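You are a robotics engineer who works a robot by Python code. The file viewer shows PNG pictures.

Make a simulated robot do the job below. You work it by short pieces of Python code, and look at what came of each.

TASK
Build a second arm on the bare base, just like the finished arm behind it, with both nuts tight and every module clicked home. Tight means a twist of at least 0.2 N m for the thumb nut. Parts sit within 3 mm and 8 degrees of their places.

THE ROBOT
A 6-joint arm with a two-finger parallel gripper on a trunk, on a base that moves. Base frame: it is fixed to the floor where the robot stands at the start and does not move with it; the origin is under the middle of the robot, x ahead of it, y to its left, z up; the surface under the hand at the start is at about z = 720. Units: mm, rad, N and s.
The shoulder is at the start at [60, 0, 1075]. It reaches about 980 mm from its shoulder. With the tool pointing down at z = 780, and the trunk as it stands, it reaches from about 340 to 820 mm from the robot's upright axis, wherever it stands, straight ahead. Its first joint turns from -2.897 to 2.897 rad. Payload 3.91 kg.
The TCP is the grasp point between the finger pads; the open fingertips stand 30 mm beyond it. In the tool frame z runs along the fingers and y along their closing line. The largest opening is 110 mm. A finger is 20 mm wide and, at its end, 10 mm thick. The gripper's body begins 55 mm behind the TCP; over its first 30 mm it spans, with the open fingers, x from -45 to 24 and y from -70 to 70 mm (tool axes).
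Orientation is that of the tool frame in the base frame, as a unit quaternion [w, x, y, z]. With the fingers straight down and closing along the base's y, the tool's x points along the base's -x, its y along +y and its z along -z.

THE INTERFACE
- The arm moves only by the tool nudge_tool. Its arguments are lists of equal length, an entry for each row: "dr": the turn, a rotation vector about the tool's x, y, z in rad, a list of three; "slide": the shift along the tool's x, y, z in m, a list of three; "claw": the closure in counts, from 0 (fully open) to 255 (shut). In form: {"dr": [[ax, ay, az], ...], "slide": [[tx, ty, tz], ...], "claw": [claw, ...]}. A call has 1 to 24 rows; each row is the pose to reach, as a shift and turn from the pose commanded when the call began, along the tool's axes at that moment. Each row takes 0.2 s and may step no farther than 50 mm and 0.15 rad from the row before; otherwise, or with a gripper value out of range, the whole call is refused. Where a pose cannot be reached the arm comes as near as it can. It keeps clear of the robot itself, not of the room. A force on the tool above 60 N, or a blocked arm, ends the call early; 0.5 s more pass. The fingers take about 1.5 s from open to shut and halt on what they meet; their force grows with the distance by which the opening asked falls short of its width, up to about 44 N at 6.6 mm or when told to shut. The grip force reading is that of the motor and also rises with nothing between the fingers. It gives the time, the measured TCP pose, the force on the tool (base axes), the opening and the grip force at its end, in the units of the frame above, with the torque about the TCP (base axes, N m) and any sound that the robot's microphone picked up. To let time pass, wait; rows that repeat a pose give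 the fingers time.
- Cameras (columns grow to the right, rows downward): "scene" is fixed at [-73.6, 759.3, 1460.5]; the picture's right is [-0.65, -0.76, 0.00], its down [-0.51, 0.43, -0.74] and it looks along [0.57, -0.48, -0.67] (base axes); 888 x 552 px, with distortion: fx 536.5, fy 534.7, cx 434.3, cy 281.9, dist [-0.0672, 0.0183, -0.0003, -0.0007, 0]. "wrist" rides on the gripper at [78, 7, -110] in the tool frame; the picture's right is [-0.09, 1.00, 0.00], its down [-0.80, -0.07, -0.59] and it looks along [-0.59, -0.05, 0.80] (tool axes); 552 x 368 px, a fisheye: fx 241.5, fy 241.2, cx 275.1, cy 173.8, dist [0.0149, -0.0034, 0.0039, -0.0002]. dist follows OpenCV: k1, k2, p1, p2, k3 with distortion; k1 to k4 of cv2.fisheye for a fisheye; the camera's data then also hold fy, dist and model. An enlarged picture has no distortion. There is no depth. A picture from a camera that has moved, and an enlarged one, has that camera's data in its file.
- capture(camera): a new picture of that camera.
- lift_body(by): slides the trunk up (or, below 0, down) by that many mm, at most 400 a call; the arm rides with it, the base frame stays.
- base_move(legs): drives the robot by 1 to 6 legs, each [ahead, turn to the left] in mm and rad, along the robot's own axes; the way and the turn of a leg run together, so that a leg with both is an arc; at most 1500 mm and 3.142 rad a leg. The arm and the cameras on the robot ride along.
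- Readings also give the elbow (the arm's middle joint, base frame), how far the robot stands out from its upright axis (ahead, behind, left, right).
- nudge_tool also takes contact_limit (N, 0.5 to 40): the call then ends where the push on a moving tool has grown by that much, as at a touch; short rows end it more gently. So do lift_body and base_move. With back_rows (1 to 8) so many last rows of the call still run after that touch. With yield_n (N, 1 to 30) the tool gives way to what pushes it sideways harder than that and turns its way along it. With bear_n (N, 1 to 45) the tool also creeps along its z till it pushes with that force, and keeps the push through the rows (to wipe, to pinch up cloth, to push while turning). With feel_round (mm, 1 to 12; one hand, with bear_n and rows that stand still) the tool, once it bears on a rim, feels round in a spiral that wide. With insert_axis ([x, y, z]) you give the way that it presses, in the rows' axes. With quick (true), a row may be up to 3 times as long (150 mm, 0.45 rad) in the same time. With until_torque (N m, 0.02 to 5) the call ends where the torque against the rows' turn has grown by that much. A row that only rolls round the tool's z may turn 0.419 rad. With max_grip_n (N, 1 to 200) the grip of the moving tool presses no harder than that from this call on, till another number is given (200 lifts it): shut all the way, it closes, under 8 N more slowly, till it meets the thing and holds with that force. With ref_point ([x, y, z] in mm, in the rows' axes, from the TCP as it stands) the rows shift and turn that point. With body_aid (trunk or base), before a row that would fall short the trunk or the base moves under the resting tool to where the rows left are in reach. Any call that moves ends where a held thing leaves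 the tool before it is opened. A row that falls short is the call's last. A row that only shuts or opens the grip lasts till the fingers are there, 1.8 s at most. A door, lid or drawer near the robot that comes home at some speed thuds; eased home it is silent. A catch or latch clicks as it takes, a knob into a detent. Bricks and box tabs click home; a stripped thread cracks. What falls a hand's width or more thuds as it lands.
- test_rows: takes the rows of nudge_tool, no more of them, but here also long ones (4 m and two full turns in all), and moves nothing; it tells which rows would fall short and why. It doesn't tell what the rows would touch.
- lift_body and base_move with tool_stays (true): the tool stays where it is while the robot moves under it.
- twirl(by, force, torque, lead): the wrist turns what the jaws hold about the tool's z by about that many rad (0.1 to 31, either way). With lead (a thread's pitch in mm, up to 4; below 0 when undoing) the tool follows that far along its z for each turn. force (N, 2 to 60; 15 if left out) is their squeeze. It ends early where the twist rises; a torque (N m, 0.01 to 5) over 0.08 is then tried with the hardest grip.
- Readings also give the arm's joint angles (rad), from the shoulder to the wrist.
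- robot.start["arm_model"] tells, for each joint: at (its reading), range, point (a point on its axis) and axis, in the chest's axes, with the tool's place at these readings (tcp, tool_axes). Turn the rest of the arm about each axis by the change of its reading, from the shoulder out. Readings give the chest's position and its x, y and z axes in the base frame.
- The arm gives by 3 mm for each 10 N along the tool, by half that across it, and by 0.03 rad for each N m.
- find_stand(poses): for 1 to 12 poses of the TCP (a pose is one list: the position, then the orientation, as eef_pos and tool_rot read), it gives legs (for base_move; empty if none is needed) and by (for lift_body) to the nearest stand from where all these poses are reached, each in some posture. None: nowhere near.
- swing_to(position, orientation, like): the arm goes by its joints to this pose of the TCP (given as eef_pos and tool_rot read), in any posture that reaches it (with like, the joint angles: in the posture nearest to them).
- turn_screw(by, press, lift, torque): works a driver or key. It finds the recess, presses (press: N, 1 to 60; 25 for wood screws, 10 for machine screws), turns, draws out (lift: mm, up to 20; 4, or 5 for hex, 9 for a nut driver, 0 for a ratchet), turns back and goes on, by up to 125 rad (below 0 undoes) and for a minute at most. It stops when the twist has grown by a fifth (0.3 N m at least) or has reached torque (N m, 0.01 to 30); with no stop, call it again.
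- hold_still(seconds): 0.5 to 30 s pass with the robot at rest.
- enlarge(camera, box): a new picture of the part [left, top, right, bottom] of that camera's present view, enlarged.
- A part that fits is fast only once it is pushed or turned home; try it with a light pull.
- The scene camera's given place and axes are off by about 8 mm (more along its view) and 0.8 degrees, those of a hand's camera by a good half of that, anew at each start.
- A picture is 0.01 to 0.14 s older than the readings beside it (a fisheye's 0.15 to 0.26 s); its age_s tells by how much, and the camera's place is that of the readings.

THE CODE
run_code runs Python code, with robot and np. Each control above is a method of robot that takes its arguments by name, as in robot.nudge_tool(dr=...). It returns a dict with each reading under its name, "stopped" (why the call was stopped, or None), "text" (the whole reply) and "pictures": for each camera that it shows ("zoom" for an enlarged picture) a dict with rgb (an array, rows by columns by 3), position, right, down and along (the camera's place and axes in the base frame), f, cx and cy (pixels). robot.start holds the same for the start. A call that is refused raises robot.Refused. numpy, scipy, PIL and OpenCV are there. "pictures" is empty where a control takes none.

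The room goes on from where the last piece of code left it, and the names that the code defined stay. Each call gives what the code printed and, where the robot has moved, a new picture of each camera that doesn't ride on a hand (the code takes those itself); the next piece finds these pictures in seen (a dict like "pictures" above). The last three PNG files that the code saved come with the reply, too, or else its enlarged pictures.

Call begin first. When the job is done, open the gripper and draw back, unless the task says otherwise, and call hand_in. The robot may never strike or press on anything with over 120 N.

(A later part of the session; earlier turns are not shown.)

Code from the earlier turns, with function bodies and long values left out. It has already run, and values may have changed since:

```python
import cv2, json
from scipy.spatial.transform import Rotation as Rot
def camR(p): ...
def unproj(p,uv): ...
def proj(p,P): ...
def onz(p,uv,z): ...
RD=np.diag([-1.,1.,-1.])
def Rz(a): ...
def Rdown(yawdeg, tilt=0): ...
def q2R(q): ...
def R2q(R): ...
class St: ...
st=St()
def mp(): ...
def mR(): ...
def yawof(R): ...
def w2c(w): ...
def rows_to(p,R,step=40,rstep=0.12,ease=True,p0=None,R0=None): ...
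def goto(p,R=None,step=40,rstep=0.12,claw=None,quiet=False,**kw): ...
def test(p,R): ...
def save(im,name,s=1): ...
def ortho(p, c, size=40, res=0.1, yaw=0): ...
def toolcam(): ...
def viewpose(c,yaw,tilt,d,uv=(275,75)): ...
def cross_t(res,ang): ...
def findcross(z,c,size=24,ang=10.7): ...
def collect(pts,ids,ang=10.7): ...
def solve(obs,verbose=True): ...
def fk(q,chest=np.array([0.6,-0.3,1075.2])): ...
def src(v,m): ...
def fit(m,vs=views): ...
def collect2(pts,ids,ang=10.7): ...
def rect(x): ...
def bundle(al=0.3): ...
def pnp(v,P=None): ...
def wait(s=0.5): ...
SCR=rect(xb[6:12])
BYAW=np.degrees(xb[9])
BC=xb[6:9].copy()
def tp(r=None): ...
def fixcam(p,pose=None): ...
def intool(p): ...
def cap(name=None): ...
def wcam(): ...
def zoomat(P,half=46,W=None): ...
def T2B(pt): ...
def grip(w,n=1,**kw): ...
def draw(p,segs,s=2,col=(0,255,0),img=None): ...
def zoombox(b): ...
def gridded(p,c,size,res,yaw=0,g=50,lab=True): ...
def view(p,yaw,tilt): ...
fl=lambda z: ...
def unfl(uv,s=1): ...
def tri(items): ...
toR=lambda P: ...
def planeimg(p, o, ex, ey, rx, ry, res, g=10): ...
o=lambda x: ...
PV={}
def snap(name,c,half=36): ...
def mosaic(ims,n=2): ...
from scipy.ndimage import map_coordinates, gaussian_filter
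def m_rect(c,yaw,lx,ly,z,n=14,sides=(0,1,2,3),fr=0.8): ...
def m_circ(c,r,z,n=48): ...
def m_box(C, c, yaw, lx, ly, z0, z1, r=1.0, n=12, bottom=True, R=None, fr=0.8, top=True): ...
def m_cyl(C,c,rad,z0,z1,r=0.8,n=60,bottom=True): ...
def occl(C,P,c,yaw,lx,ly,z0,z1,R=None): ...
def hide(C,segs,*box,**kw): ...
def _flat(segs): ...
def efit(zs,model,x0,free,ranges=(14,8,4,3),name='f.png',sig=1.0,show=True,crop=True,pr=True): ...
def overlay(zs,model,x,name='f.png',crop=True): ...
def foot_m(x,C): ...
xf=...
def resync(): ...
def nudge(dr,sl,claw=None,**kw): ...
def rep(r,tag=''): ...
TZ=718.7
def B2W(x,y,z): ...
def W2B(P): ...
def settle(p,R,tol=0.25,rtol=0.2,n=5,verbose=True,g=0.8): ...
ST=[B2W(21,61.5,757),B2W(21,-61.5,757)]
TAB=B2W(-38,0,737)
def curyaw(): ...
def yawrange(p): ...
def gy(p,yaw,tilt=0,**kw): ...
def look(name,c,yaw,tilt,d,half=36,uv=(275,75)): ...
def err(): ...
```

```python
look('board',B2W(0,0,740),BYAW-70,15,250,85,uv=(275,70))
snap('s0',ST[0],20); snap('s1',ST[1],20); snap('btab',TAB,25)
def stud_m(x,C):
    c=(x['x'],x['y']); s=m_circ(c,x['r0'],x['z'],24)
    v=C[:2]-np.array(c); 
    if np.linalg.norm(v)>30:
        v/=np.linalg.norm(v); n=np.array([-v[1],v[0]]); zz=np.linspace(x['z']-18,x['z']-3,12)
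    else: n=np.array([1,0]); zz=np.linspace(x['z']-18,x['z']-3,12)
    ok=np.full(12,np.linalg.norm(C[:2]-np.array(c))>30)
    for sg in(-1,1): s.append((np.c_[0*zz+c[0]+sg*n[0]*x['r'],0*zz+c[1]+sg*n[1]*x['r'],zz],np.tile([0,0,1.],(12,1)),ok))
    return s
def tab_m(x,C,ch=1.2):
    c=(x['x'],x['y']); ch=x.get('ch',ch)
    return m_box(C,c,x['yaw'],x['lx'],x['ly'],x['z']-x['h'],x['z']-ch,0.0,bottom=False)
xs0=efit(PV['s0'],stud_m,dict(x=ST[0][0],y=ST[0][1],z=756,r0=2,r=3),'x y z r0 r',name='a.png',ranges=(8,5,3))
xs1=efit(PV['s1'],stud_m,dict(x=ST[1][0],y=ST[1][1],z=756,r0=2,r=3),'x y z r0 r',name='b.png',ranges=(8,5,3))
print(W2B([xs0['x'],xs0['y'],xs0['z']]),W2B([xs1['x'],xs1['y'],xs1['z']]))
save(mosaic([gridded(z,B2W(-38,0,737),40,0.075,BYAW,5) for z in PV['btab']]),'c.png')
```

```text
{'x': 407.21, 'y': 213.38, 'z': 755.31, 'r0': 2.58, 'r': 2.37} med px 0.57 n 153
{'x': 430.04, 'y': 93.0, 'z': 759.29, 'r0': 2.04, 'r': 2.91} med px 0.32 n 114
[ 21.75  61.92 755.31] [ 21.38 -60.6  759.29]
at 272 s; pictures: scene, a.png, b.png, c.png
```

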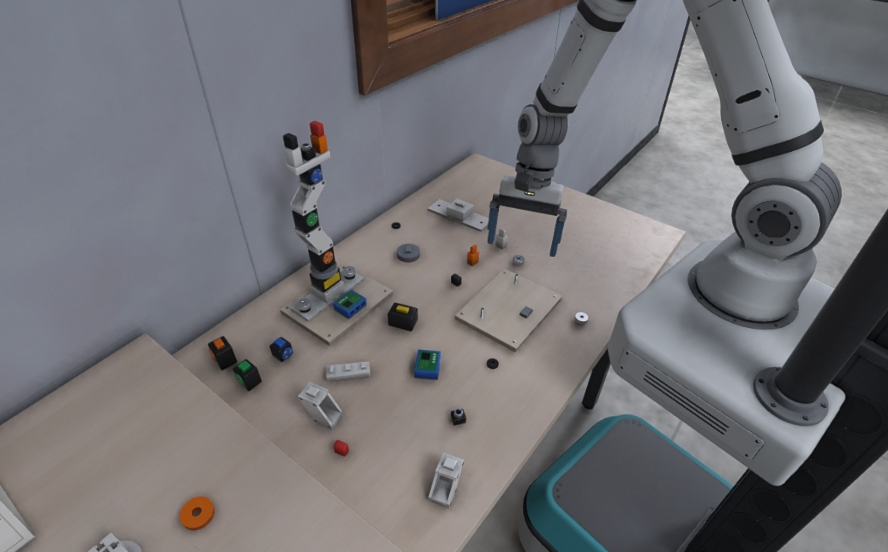

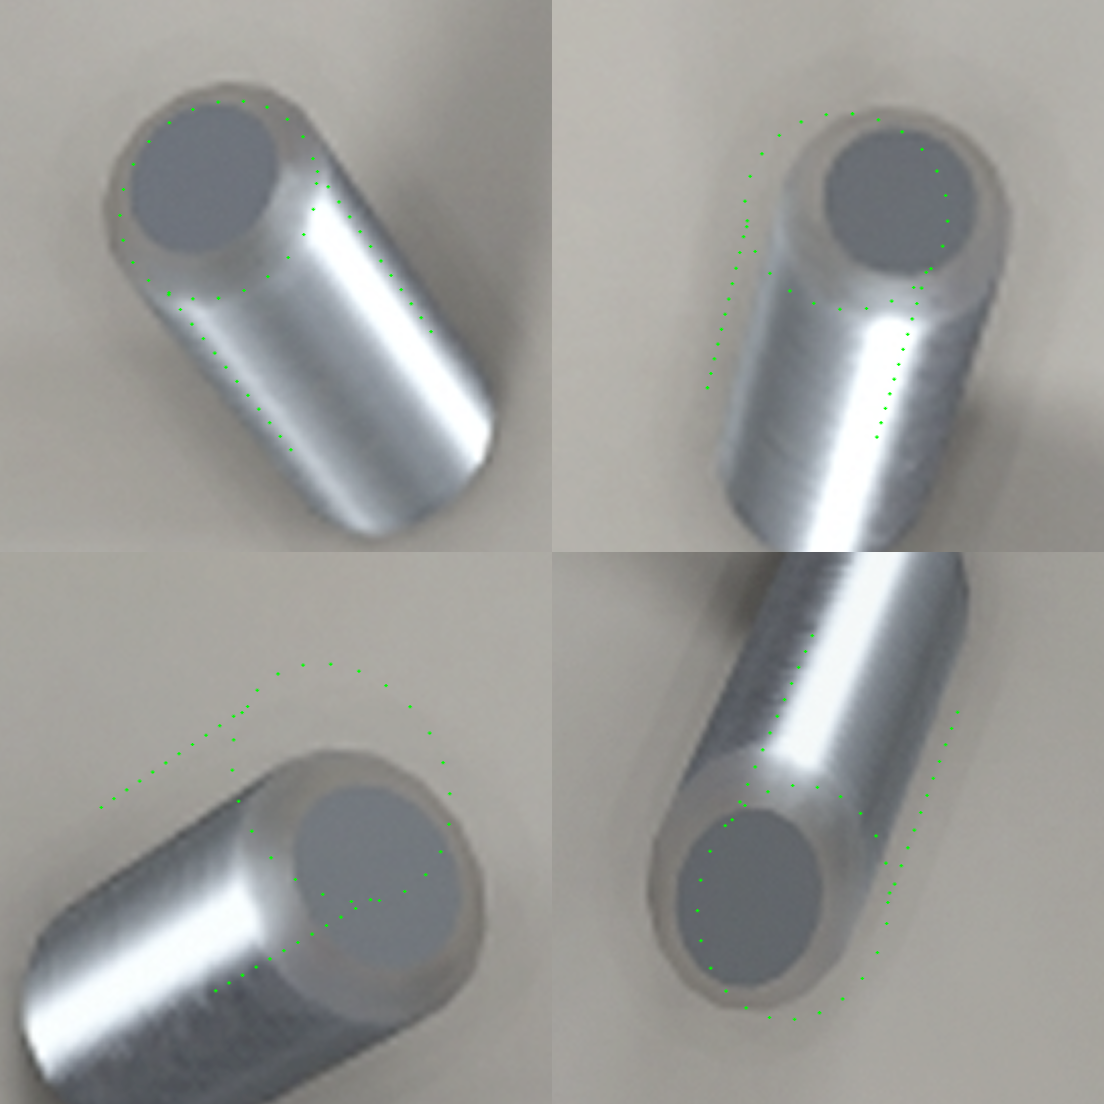

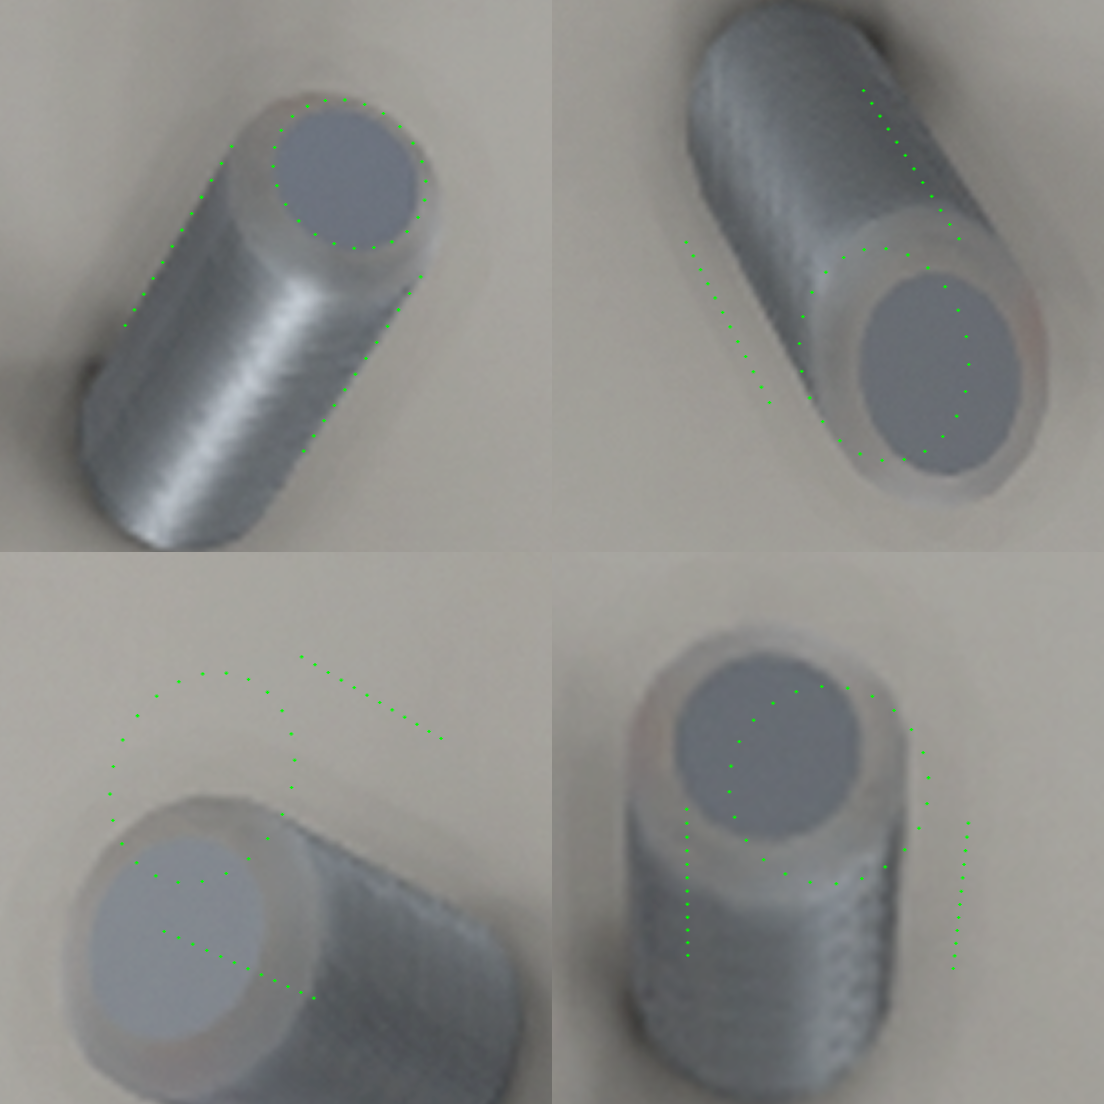

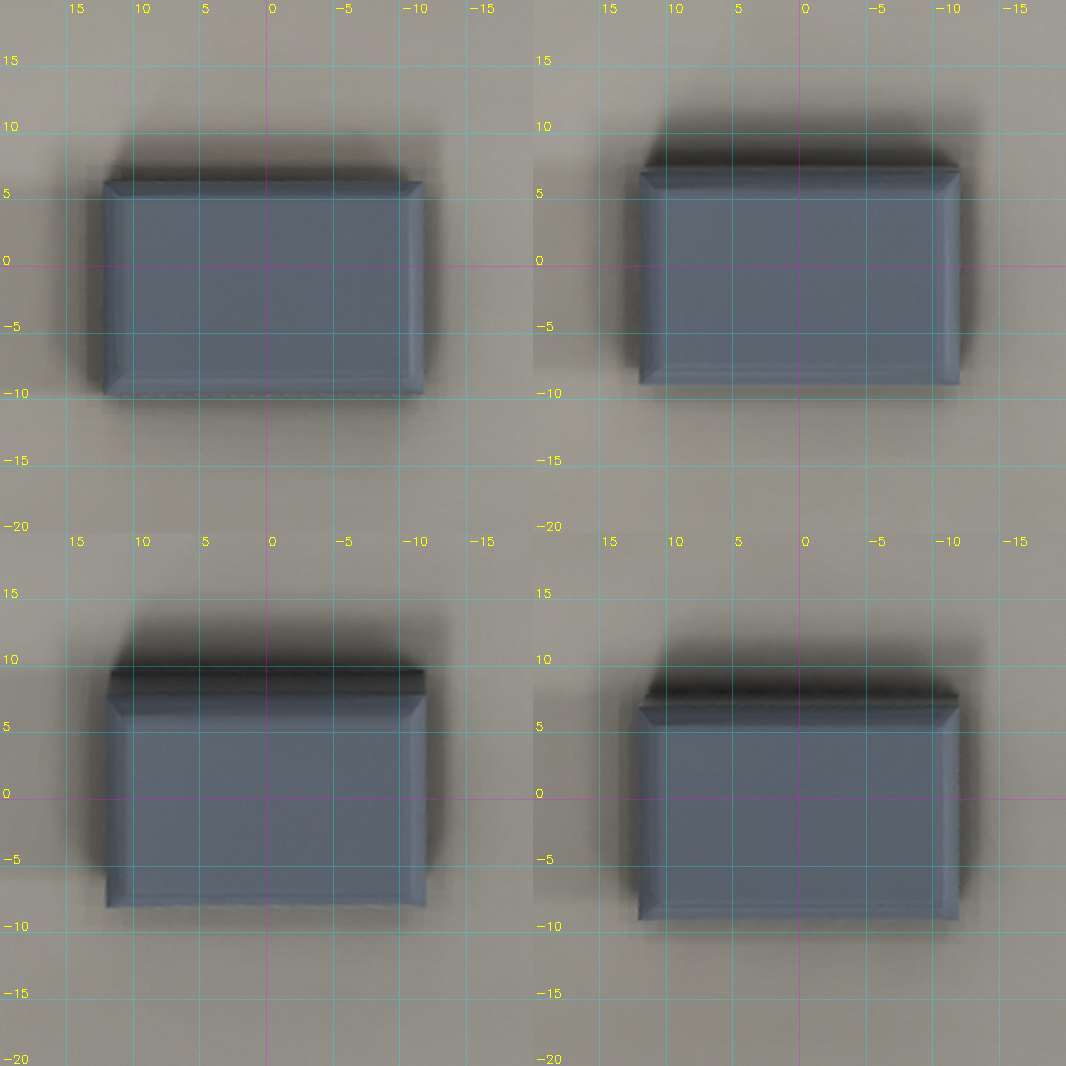

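```python
def findcirc(z,c,rs,size=20,res=0.06,sign=0):
    o=gaussian_filter(np.sqrt(ortho(z,c,size,res).astype(np.float32)),(1.5,1.5,0)); n=o.shape[0]
    best=None
    gy_,gx_=np.gradient(o,axis=(0,1))
    for r in rs:
        k=int(r/res)+3; I,J=np.mgrid[-k:k+1,-k:k+1]; D=np.hypot(I,J)+1e-9; ring=np.exp(-0.5*((D-r/res)/1.0)**2); ring/=ring.sum()
        sc=[cv2.filter2D(gy_[...,ch],-1,(ring*I/D).astype(np.float32))+cv2.filter2D(gx_[...,ch],-1,(ring*J/D).astype(np.float32)) for ch in range(3)]
        sc=np.linalg.norm(sc,axis=0) if sign==0 else sign*np.sum(sc,0)
        sc[:k]=0; sc[-k:]=0; sc[:,:k]=0; sc[:,-k:]=0
        i,j=np.unravel_index(sc.argmax(),sc.shape)
        if best is None or sc[i,j]>best[0]: best=(sc[i,j],r,np.array(c,float)+[-(i-(n-1)/2)*res,-(j-(n-1)/2)*res,0])
    return best
for k,c in (('s0',ST[0]),('s1',ST[1])):
    it=[]
    for z in PV[k]:
        s,r,P=findcirc(z,c,[1.9,2.0,2.1],16,sign=1); it.append((z,proj(z,P))); print(k,round(s,2),r,W2B(P))
    P,e=tri(it); print('->',W2B(P),e)
def tab_top(x,C):
    return m_rect((x['x'],x['y']),x['yaw'],x['lx'],x['ly'],x['z'])
c=B2W(-39.3,0,734.5)
xt=efit(PV['btab'],tab_top,dict(x=c[0],y=c[1],yaw=BYAW,lx=16,ly=24,z=734.5),'x y yaw lx ly z',ranges=(5,3)); print(W2B([xt['x'],xt['y'],xt['z']]))
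```

```text
s0 0.5 2.1 [ 22.09  61.93 757.  ]
s0 0.78 1.9 [ 22.93  61.53 757.  ]
s0 0.36 1.9 [ 23.12  55.2  757.  ]
s0 0.69 1.9 [ 22.82  61.61 757.  ]
-> [ 22.81  60.51 755.43] 4.705520262434295
s1 0.33 2.1 [ 22.25 -61.22 757.  ]
s1 0.56 1.9 [ 22.95 -61.66 757.  ]
s1 0.21 2.0 [ 23.42 -61.45 757.  ]
s1 0.62 1.9 [ 22.92 -61.53 757.  ]
-> [ 23.14 -62.12 754.35] 0.20883965670353638
{'x': 358.84, 'y': 141.18, 'yaw': 10.93, 'lx': 16.35, 'ly': 24.44, 'z': 732.72} med px 0.26 n 224
[-39.41   0.18 732.72]
at 272 s; pictures: f.png
```

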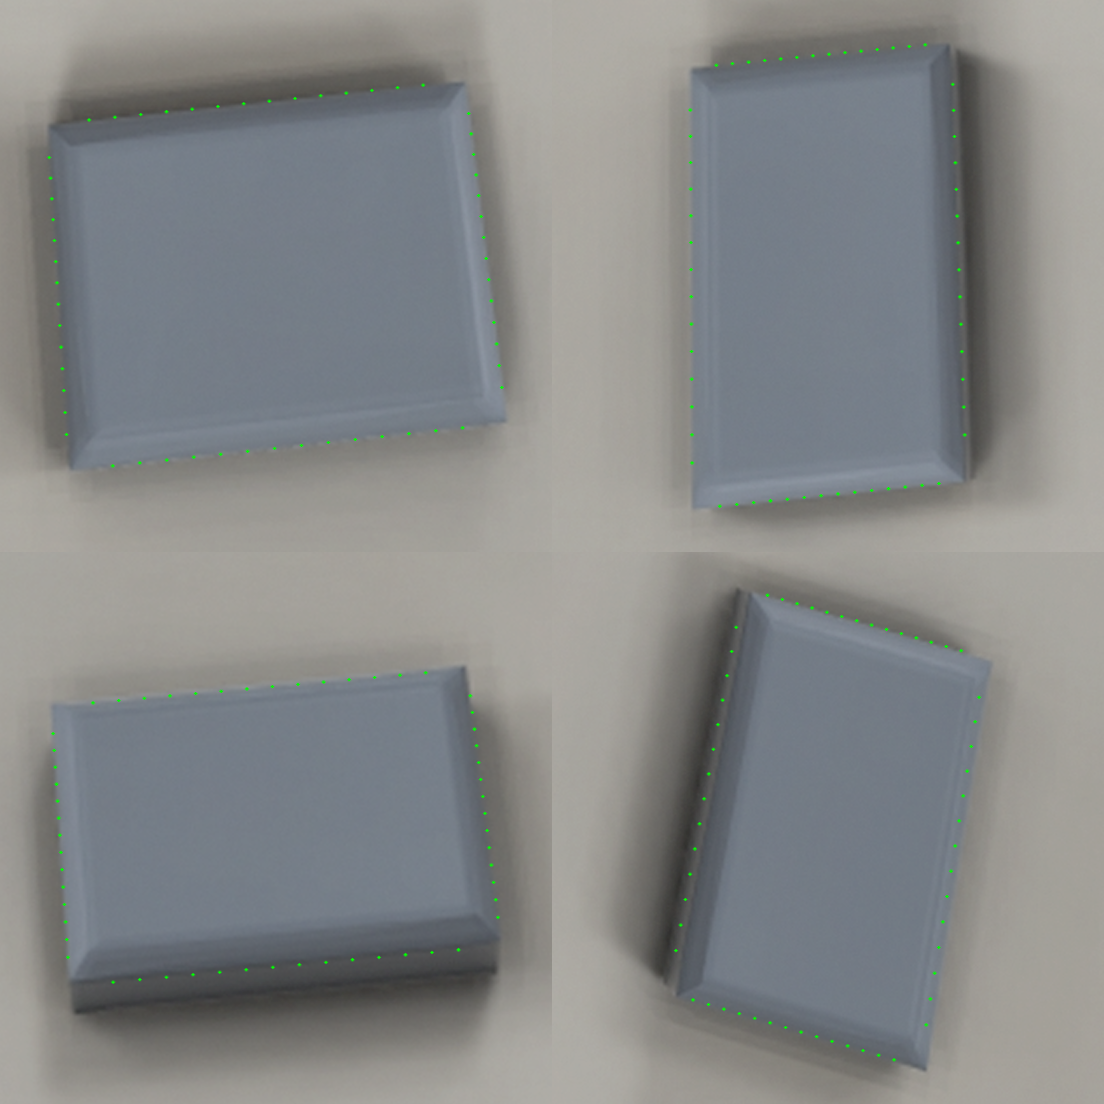

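```python
ST=[B2W(22.8,61.6,756),B2W(22.8,-61.6,756)]
def settle(p,R,tol=0.4,rtol=0.35,n=6,verbose=True,g=0.7):
    p=np.array(p,float)
    for i in range(n+1):
        P,Q=tp(); e=p-P; rv=Rot.from_matrix(R@Q.T).as_rotvec()
        if verbose>1: print(' err',e,np.degrees(rv))
        if (np.linalg.norm(e[:2])<tol and np.degrees(np.linalg.norm(rv))<rtol) or i==n: break
        dz=1.5*(1 if i%2==0 else -1)
        gr=0.6 if np.degrees(np.linalg.norm(rv))>rtol*0.8 else 0
        r=goto([st.p[0]+g*e[0],st.p[1]+g*e[1],p[2]+dz/2],Rot.from_rotvec(gr*rv).as_matrix()@st.R,quiet=True)
        if r['stopped']: break
        wait(0.5)
    if verbose: print('settled',i,e,np.degrees(rv))
FY=xf['yaw']-180
gy((xf['x'],xf['y'],900),FY,claw=w2c(72),quiet=True)
goto((xf['x'],xf['y'],795),quiet=True); wait(0.5)
settle((xf['x'],xf['y'],795),Rdown(FY),verbose=2)
z=zoomat((xf['x'],xf['y'],735),110)
z1=zoomat(np.r_[np.array([xf['x'],xf['y']])+Rz(np.radians(FY))[:2,1]*61.7,724],25); z2=zoomat(np.r_[np.array([xf['x'],xf['y']])-Rz(np.radians(FY))[:2,1]*61.7,724],25)
z3=zoomat((xf['x'],xf['y'],745),50)
x2=efit([z,z1,z2,z3],foot_m,dict(xf,z0=TZ),'x y yaw zp zb px py bx by hr')
```

```text
err [-0.33  2.7  -1.44] [-0.12  0.19  0.46]
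 err [ 0.07  0.78 -1.44] [-0.12  0.08  0.  ]
 err [ 0.49 -0.5   0.19] [-0.12  0.07 -0.11]
 err [ 0.54  0.78 -1.24] [-0.12  0.13 -0.11]
 err [-0.34 -0.5   0.57] [-0.12  0.13 -0.11]
 err [-0.81 -0.5  -1.92] [-0.12  0.18 -0.11]
 err [ 0.01  0.78 -0.16] [-0.12  0.13 -0.11]
settled 6 [ 0.01  0.78 -0.16] [-0.12  0.13 -0.11]
{'x': 699.63, 'y': -0.09, 'yaw': 103.95, 'px': 51.95, 'py': 156.54, 'z0': 718.7, 'zp': 725.08, 'zb': 749.07, 'bx': 46.44, 'by': 50.12, 'h': 62.22, 'hr': 3.67} med px 0.25 n 401
at 282 s; pictures: scene, f.png
```

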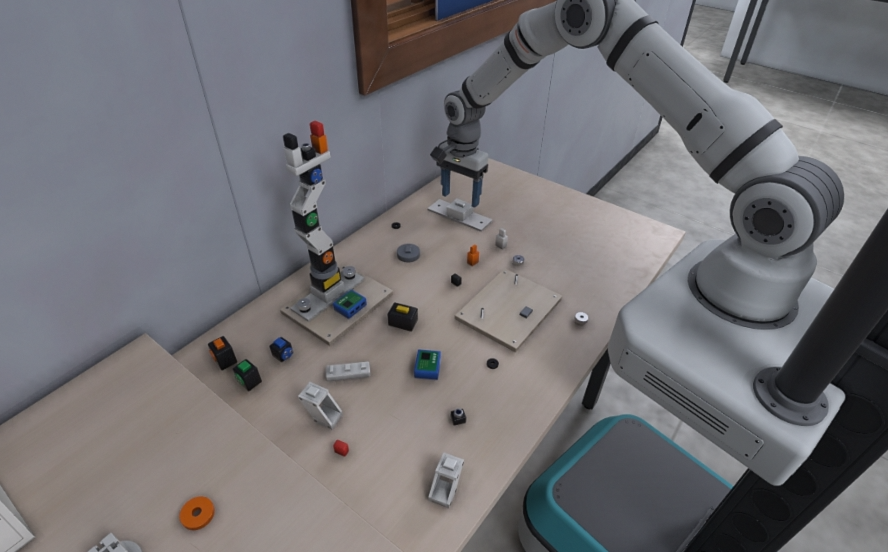

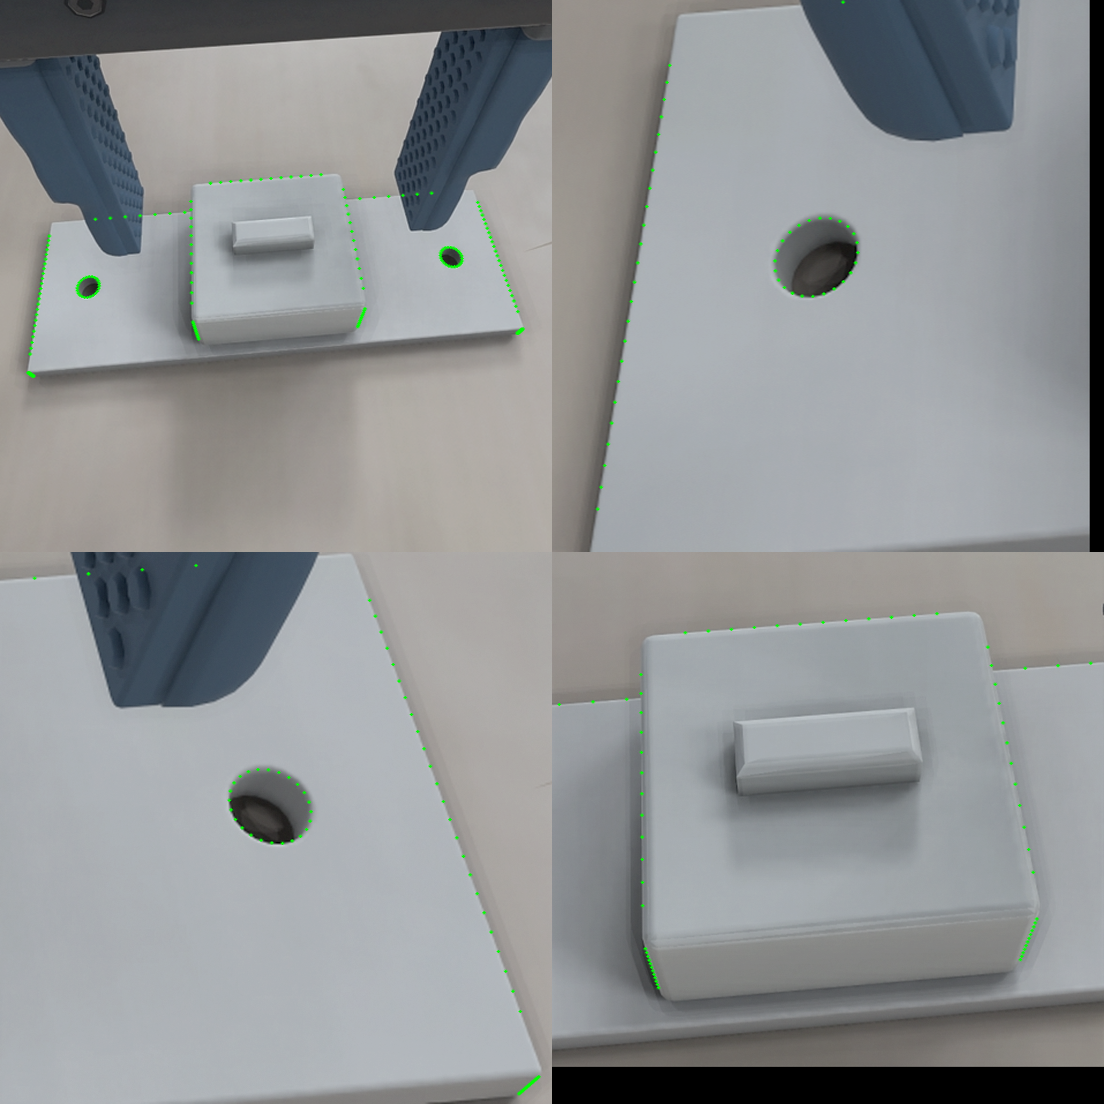

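```python
ST=[B2W(23.05,62.15,754.6),B2W(23.05,-62.15,754.6)]
def down(dz,step=2,lim=5,**kw):
    return goto(st.p-[0,0,dz],step=step,contact_limit=lim,**kw)
def downto(z,step=3,lim=5,**kw):
    return goto([st.p[0],st.p[1],z],step=step,contact_limit=lim,**kw)
def up(dz,step=20,**kw): return goto(st.p+[0,0,dz],step=step,**kw)
r=downto(758); assert not r['stopped']
rep(wait(0.5)); rep(grip(0),'grip'); rep(wait(0.5)); gz=tp()[0][2]
up(4,step=2); up(60); rep(wait(0.6))
def T2(pt): return np.array(pt,float)
# tool frame flipped so that z is up: x_h = -x_t, z_h = -z_t
def inhand(z): return fixcam(z,(np.zeros(3),RD))
def H2B(pt): return T2B(RD@np.array(pt,float))
zp=725.0-gz
zs=[inhand(zoomat(H2B((0,0,zp+10)),130)),inhand(zoomat(H2B((0,62,zp)),25)),inhand(zoomat(H2B((0,-62,zp)),25))]
def holes_m(x,C):
    c=np.array([x['x'],x['y']]); u=Rz(np.radians(x['yaw']))[:2,1]
    return m_circ(c+u*x['h'],x['hr'],x['zp']+x['roll'],24)+m_circ(c-u*x['h'],x['hr'],x['zp']-x['roll'],24)
xh=efit(zs,holes_m,dict(x=0,y=0,yaw=0,h=62.2,hr=3.67,zp=zp,roll=0),'x y yaw zp hr',crop=False); print(zp)
```

```text
goto t286 p [699.32  -0.86 758.47] yaw -76.04 z [0.08 0.11] F [0.0, 0.0, 0.6] T [-0.02, 0.0, -0.04] w 72.0 g 0.1 stop None 
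 t286 p [699.39  -0.86 758.4 ] yaw -76.04 z [0.07 0.11] F [0.5, 0.1, -0.2] T [-0.02, -0.01, -0.01] w 72.0 g 0.1 stop None mean force: [0.26, -0.24, -0.03]
grip t288 p [699.76  -0.86 759.2 ] yaw -76.04 z [-0.04  0.11] F [-0.4, 0.2, -1.1] T [0.0, -0.02, 0.01] w 48.7 g 44.5 stop None mean force: [0.01, 0.1, 0.09]
 t288 p [700.17  -0.86 759.2 ] yaw -76.04 z [0.07 0.11] F [0.4, 0.2, 0.1] T [0.02, 0.01, 0.0] w 48.7 g 44.1 stop None mean force: [-0.22, 0.25, -0.02]
goto t289 p [699.73  -0.93 762.34] yaw -76.04 z [0.07 0.12] F [-0.2, 0.3, -0.7] T [-0.02, 0.03, 0.01] w 48.7 g 43.8 stop None 
goto t291 p [699.71  -0.83 822.33] yaw -76.03 z [0.07 0.12] F [-0.1, 0.0, -0.7] T [0.01, -0.01, -0.02] w 48.7 g 44.1 stop None 
 t291 p [699.71  -0.83 822.33] yaw -76.03 z [0.07 0.12] F [0.0, -0.1, 0.0] T [-0.01, 0.0, 0.01] w 48.7 g 43.9 stop None mean force: [0.17, 0.05, -1.1]
{'x': -0.2, 'y': -0.08, 'yaw': -0.02, 'h': 62.2, 'hr': 3.77, 'zp': -33.83, 'roll': 0} med px 0.46 n 96
-34.19635636844794
at 291 s; pictures: scene, f.png
```

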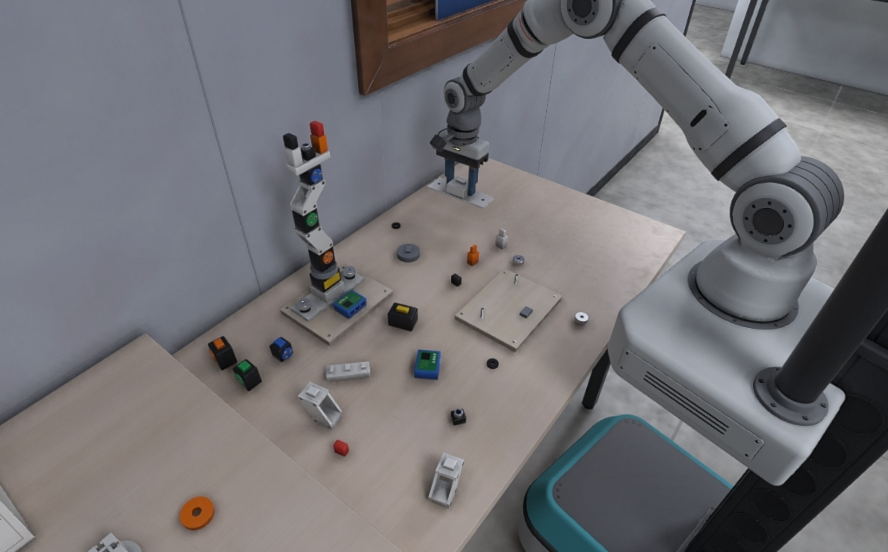

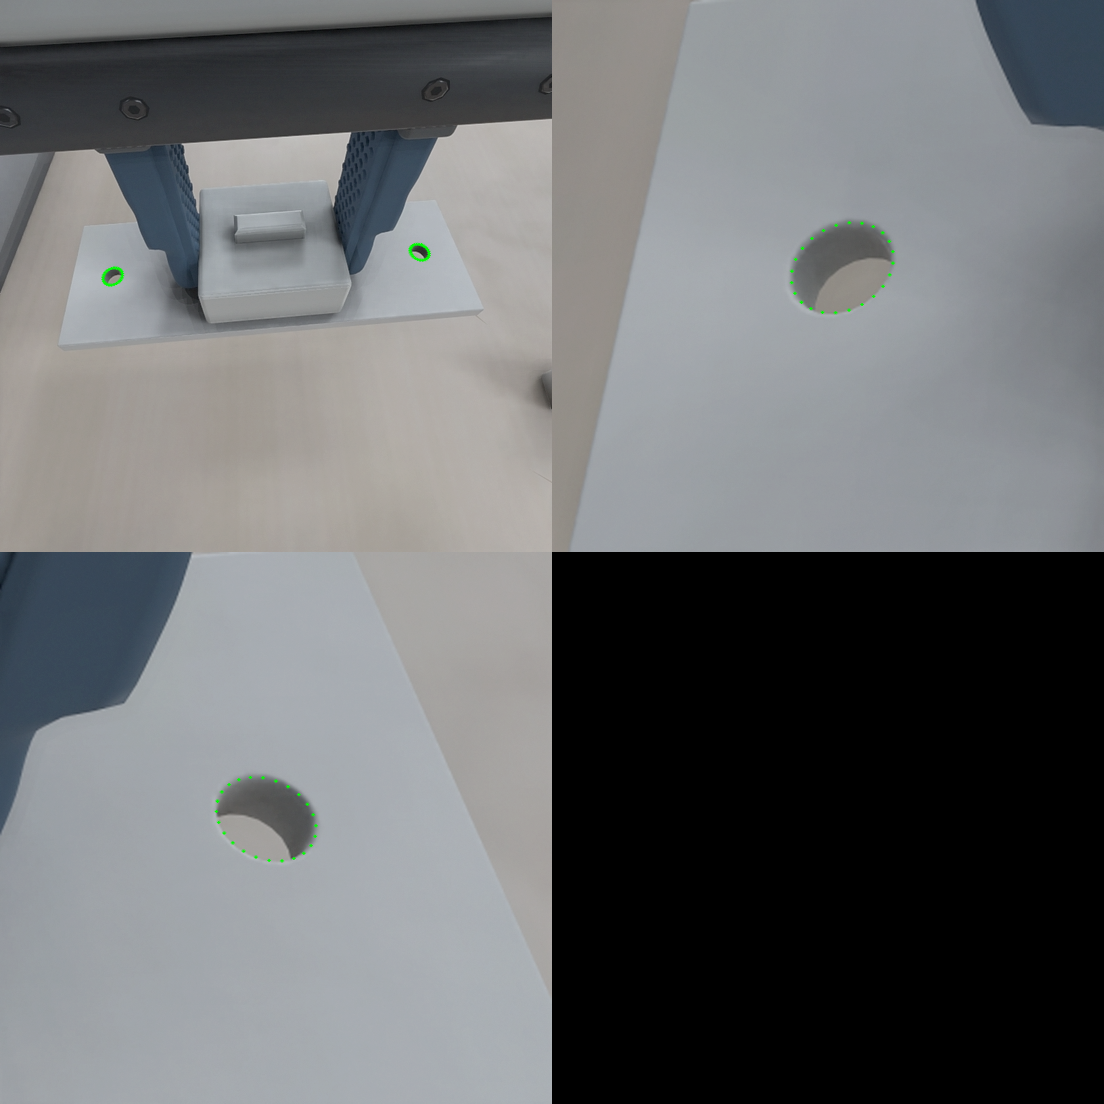

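```python
up(70,quiet=True)
tg=B2W(23.05+0.2,0.1,0)
gy(tg+[0,0,890],BYAW,quiet=True)
goto(tg+[0,0,801],step=20,quiet=True); wait(0.5)
settle(tg+[0,0,801],Rdown(BYAW),verbose=2,rtol=0.3)
# true pose from the board's front screws
out=[]
for k in(0,1):
    zz=zoomat(SCR[k],30); P,mx=findcross(zz,SCR[k],12,BYAW); print(k,W2B(P)-W2B(SCR[k]),mx)
cap('w.png')
```

```text
err [-1.28  0.19  0.06] [0.15 0.15 0.09]
 err [-0.22  0.64 -1.07] [0.15 0.15 0.09]
 err [-0.79 -1.35  0.43] [0.12 0.2  0.03]
 err [ 0.66  1.33 -0.84] [0.19 0.04 0.03]
 err [-0.24  0.93  0.89] [0.12 0.2  0.15]
 err [ 0.59  0.13 -0.28] [0.19 0.04 0.15]
 err [-0.44 -0.32  0.67] [0.12 0.2  0.15]
settled 6 [-0.44 -0.32  0.67] [0.12 0.2  0.15]
0 [0.45 0.03 0.  ] 0.8412938714027405
1 [0.58 0.26 0.  ] 0.8389003276824951
at 304 s; pictures: scene, w.png
```

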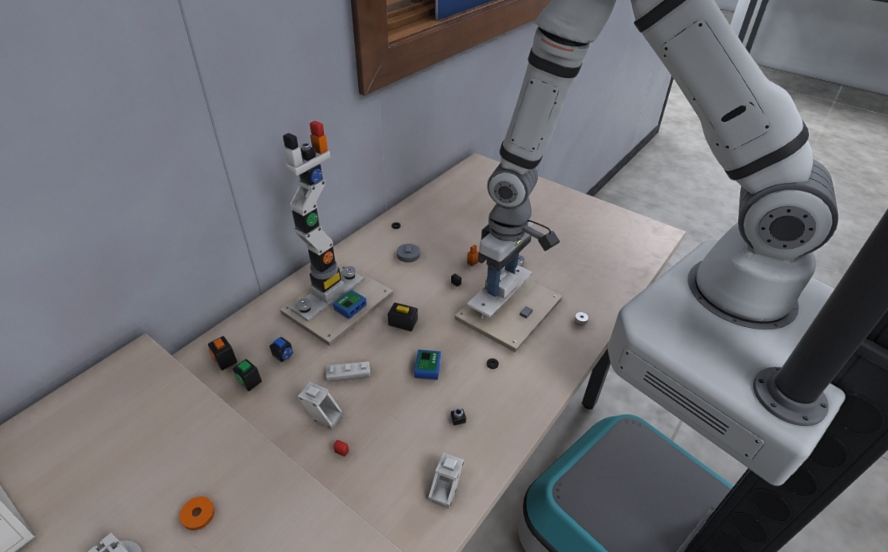

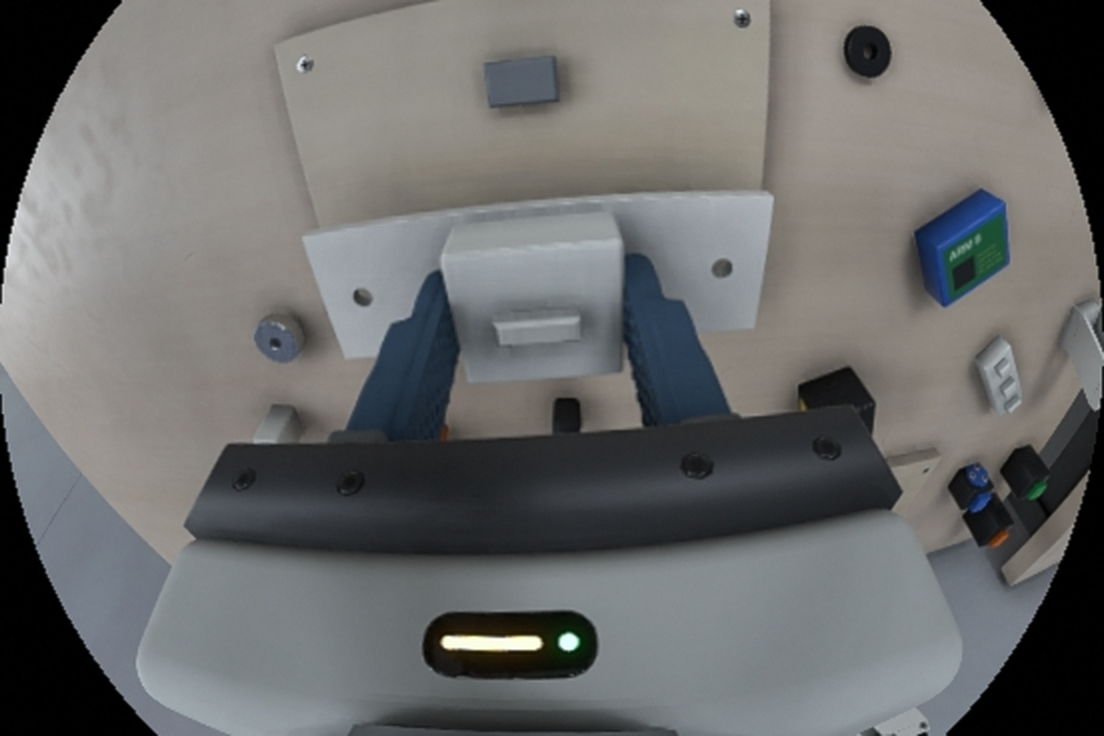

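```python
r=downto(786,step=1,lim=5); rep(wait(0.5)); print(W2B(tp()[0]))
zs=[zoomat(ST[0],30),zoomat(ST[1],30)]
save(mosaic([fl(z) for z in zs]),'a.png')
```

```text
goto t308 p [420.93 153.41 786.77] yaw 10.76 z [ 0.09 -0.16] F [-0.9, 1.2, -0.1] T [-0.03, 0.01, -0.02] w 48.7 g 43.6 stop None 
 t308 p [420.67 153.35 785.99] yaw 10.76 z [ 0.09 -0.16] F [0.5, 0.2, -0.8] T [0.01, -0.02, 0.02] w 48.7 g 44.5 stop None mean force: [-0.11, -0.1, -0.63]
[ 23.61   0.43 785.99]
at 309 s; pictures: scene, a.png
```

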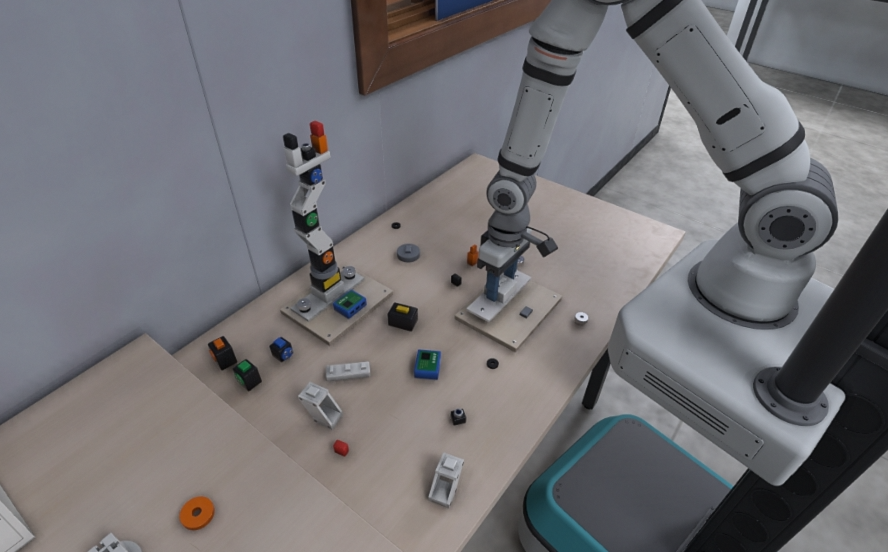

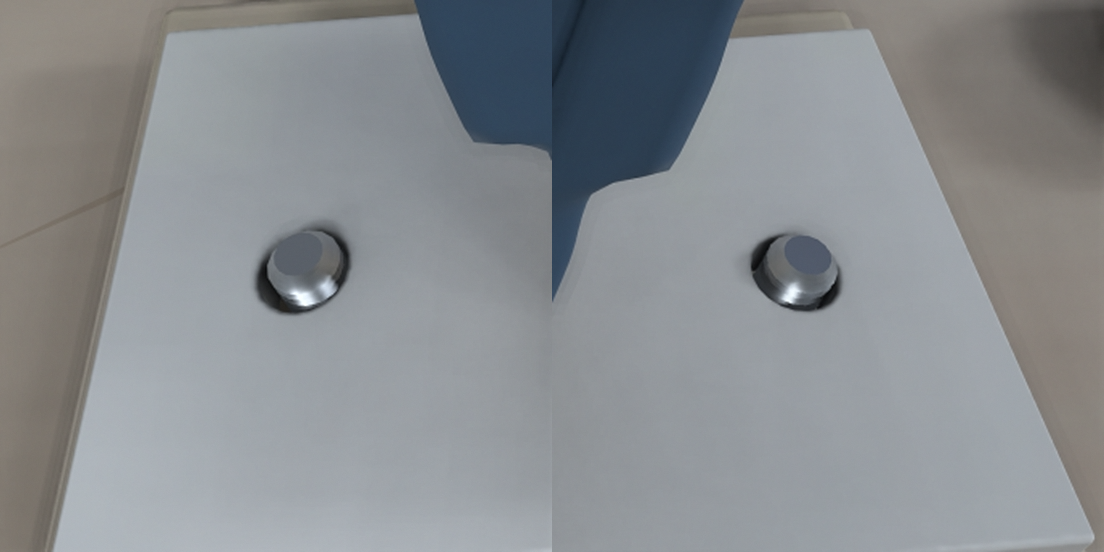

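```python
r=downto(768,step=1,lim=5); rep(wait(0.5)); print(W2B(tp()[0]))
grip(66); rep(wait(0.5)); up(110,quiet=True)
goto((650,130,900),Rdown(0),claw=w2c(40),quiet=True)
look('washer1',(764,144,723),0,5,200,25)
z=PV['washer1'][-1]
def washer_m(x,C):
    c=(x['x'],x['y']); return m_cyl(C,c,x['r'],x['z0'],x['z0']+x['h'],0.5)+m_circ(c,x['ri'],x['z0']+x['h'],24)
s,r_,P=findcirc(z,(764,144,723),[10.5,11,11.5],40,0.1,sign=1); print(s,r_,P)
xw=efit(PV['washer1'],washer_m,dict(x=P[0],y=P[1],r=r_,ri=3.6,z0=TZ,h=5),'x y r ri h',ranges=(8,5,3))
```

```text
goto t313 p [420.71 153.69 770.78] yaw 10.90 z [-0.19  0.07] F [0.7, 1.0, 0.4] T [-0.08, -0.03, -0.01] w 48.7 g 43.7 stop stopped in row 20: the force on the tool changed by as much as was asked; the commanded pose now lies on the row's line, as far along as the tool got stopped in row 20: the force on the tool changed by as much as was asked; the commanded pose now lies on the row's line, as far along as the tool got
 t314 p [420.71 153.66 770.77] yaw 10.78 z [-0.19  0.06] F [0.1, 0.1, 1.3] T [-0.07, -0.04, 0.04] w 48.7 g 44.4 stop None mean force: [-0.23, -0.02, 0.57]
[ 23.7    0.72 770.77]
 t315 p [420.68 153.21 770.39] yaw 10.84 z [-0.24  0.04] F [0.4, 0.3, 0.5] T [0.0, -0.01, 0.0] w 66.3 g 0.1 stop None mean force: [-0.23, -0.2, 0.13]
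goto t321 p [760.17 136.42 827.64] yaw -0.15 z [-4.39  0.07] F [0.8, -1.3, -0.4] T [-0.01, 0.01, -0.01] w 39.9 g 0.1 stop stopped in row 7: the arm was blocked (hand on something outside); the commanded pose is now the measured one out of reach, approached as far as the arm can: row 7 (row 7: the arm is stretched; short by 4.0 mm and 0.0 rad) | the wrist leant on something, up to 68 N | hardest press of base, trunk or arm so far: 37 N | stops so far: 1 | stopped in row 7: the arm was blocked (hand on something outside); the commanded pose is now the measured one
Traceback (most recent call last):
  File "code32", line 5, in <module>
    look('washer1',(764,144,723),0,5,200,25)
    ~~~~^^^^^^^^^^^^^^^^^^^^^^^^^^^^^^^^^^^^
  File "code25", line 20, in look
    r=gy(p,yaw,tilt,quiet=True); assert not r['stopped']; wait(0.6)
                                        ^^^^^^^^^^^^^^^^
AssertionError
at 321 s; hardest press of base, trunk or arm so far: 37 N; pictures: scene
```

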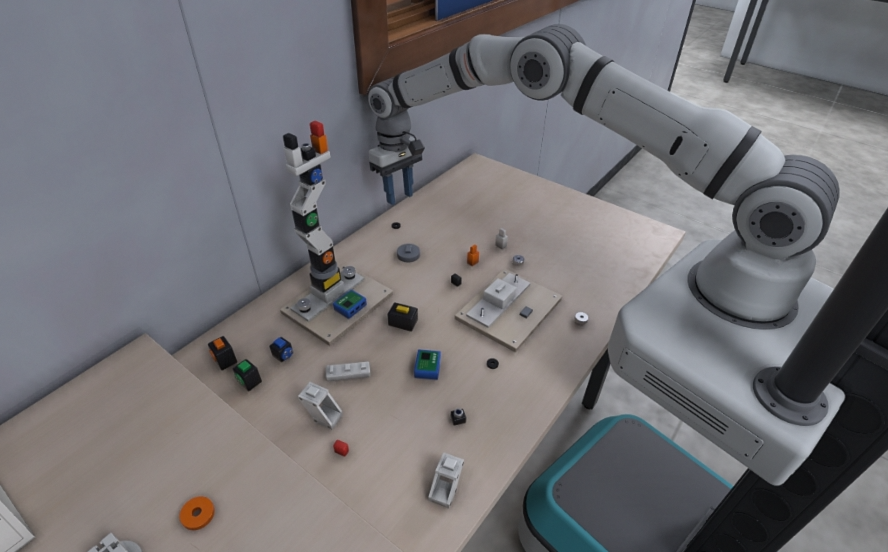

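```python
rep(wait(0.5)); print(st.last['joint angles'])
goto(st.p+[-70,-10,0],step=15); 
gy((560,120,980),0,-45); wait(0.6)
WA=cap('w.png'); ZA=zoombox([170,0,380,200]); save(fl(ZA),'a.png',2)
print(ZA['position'])
r=robot.enlarge(camera='scene',box=[330,0,620,200]); save(r['pictures']['zoom']['rgb'],'b.png')
```

```text
t322 p [760.   135.38 826.14] yaw -0.15 z [-4.59  0.03] F [-0.1, 0.2, -0.7] T [-0.03, -0.02, 0.0] w 39.9 g 0.0 stop None mean force: [0.35, 0.18, 0.49] | hardest press of base, trunk or arm so far: 37 N | stops so far: 1
[-0.187, 1.213, 0.0, 0.869, 0.017, 1.138, 0.182]
goto t324 p [690.83 125.84 826.27] yaw -0.20 z [-4.44  0.1 ] F [0.3, 0.5, 0.3] T [-0.01, -0.05, 0.0] w 39.9 g 0.1 stop None hardest press of base, trunk or arm so far: 37 N | stops so far: 1
goto t327 p [559.93 119.01 978.08] yaw 0.01 z [40.49  0.1 ] F [-0.8, 0.3, 0.6] T [0.02, -0.01, 0.0] w 39.9 g 0.0 stop None hardest press of base, trunk or arm so far: 37 N | stops so far: 1
[ 430.94  127.66 1000.2 ]
at 327 s; hardest press of base, trunk or arm so far: 37 N; pictures: scene, w.png, a.png, b.png
```

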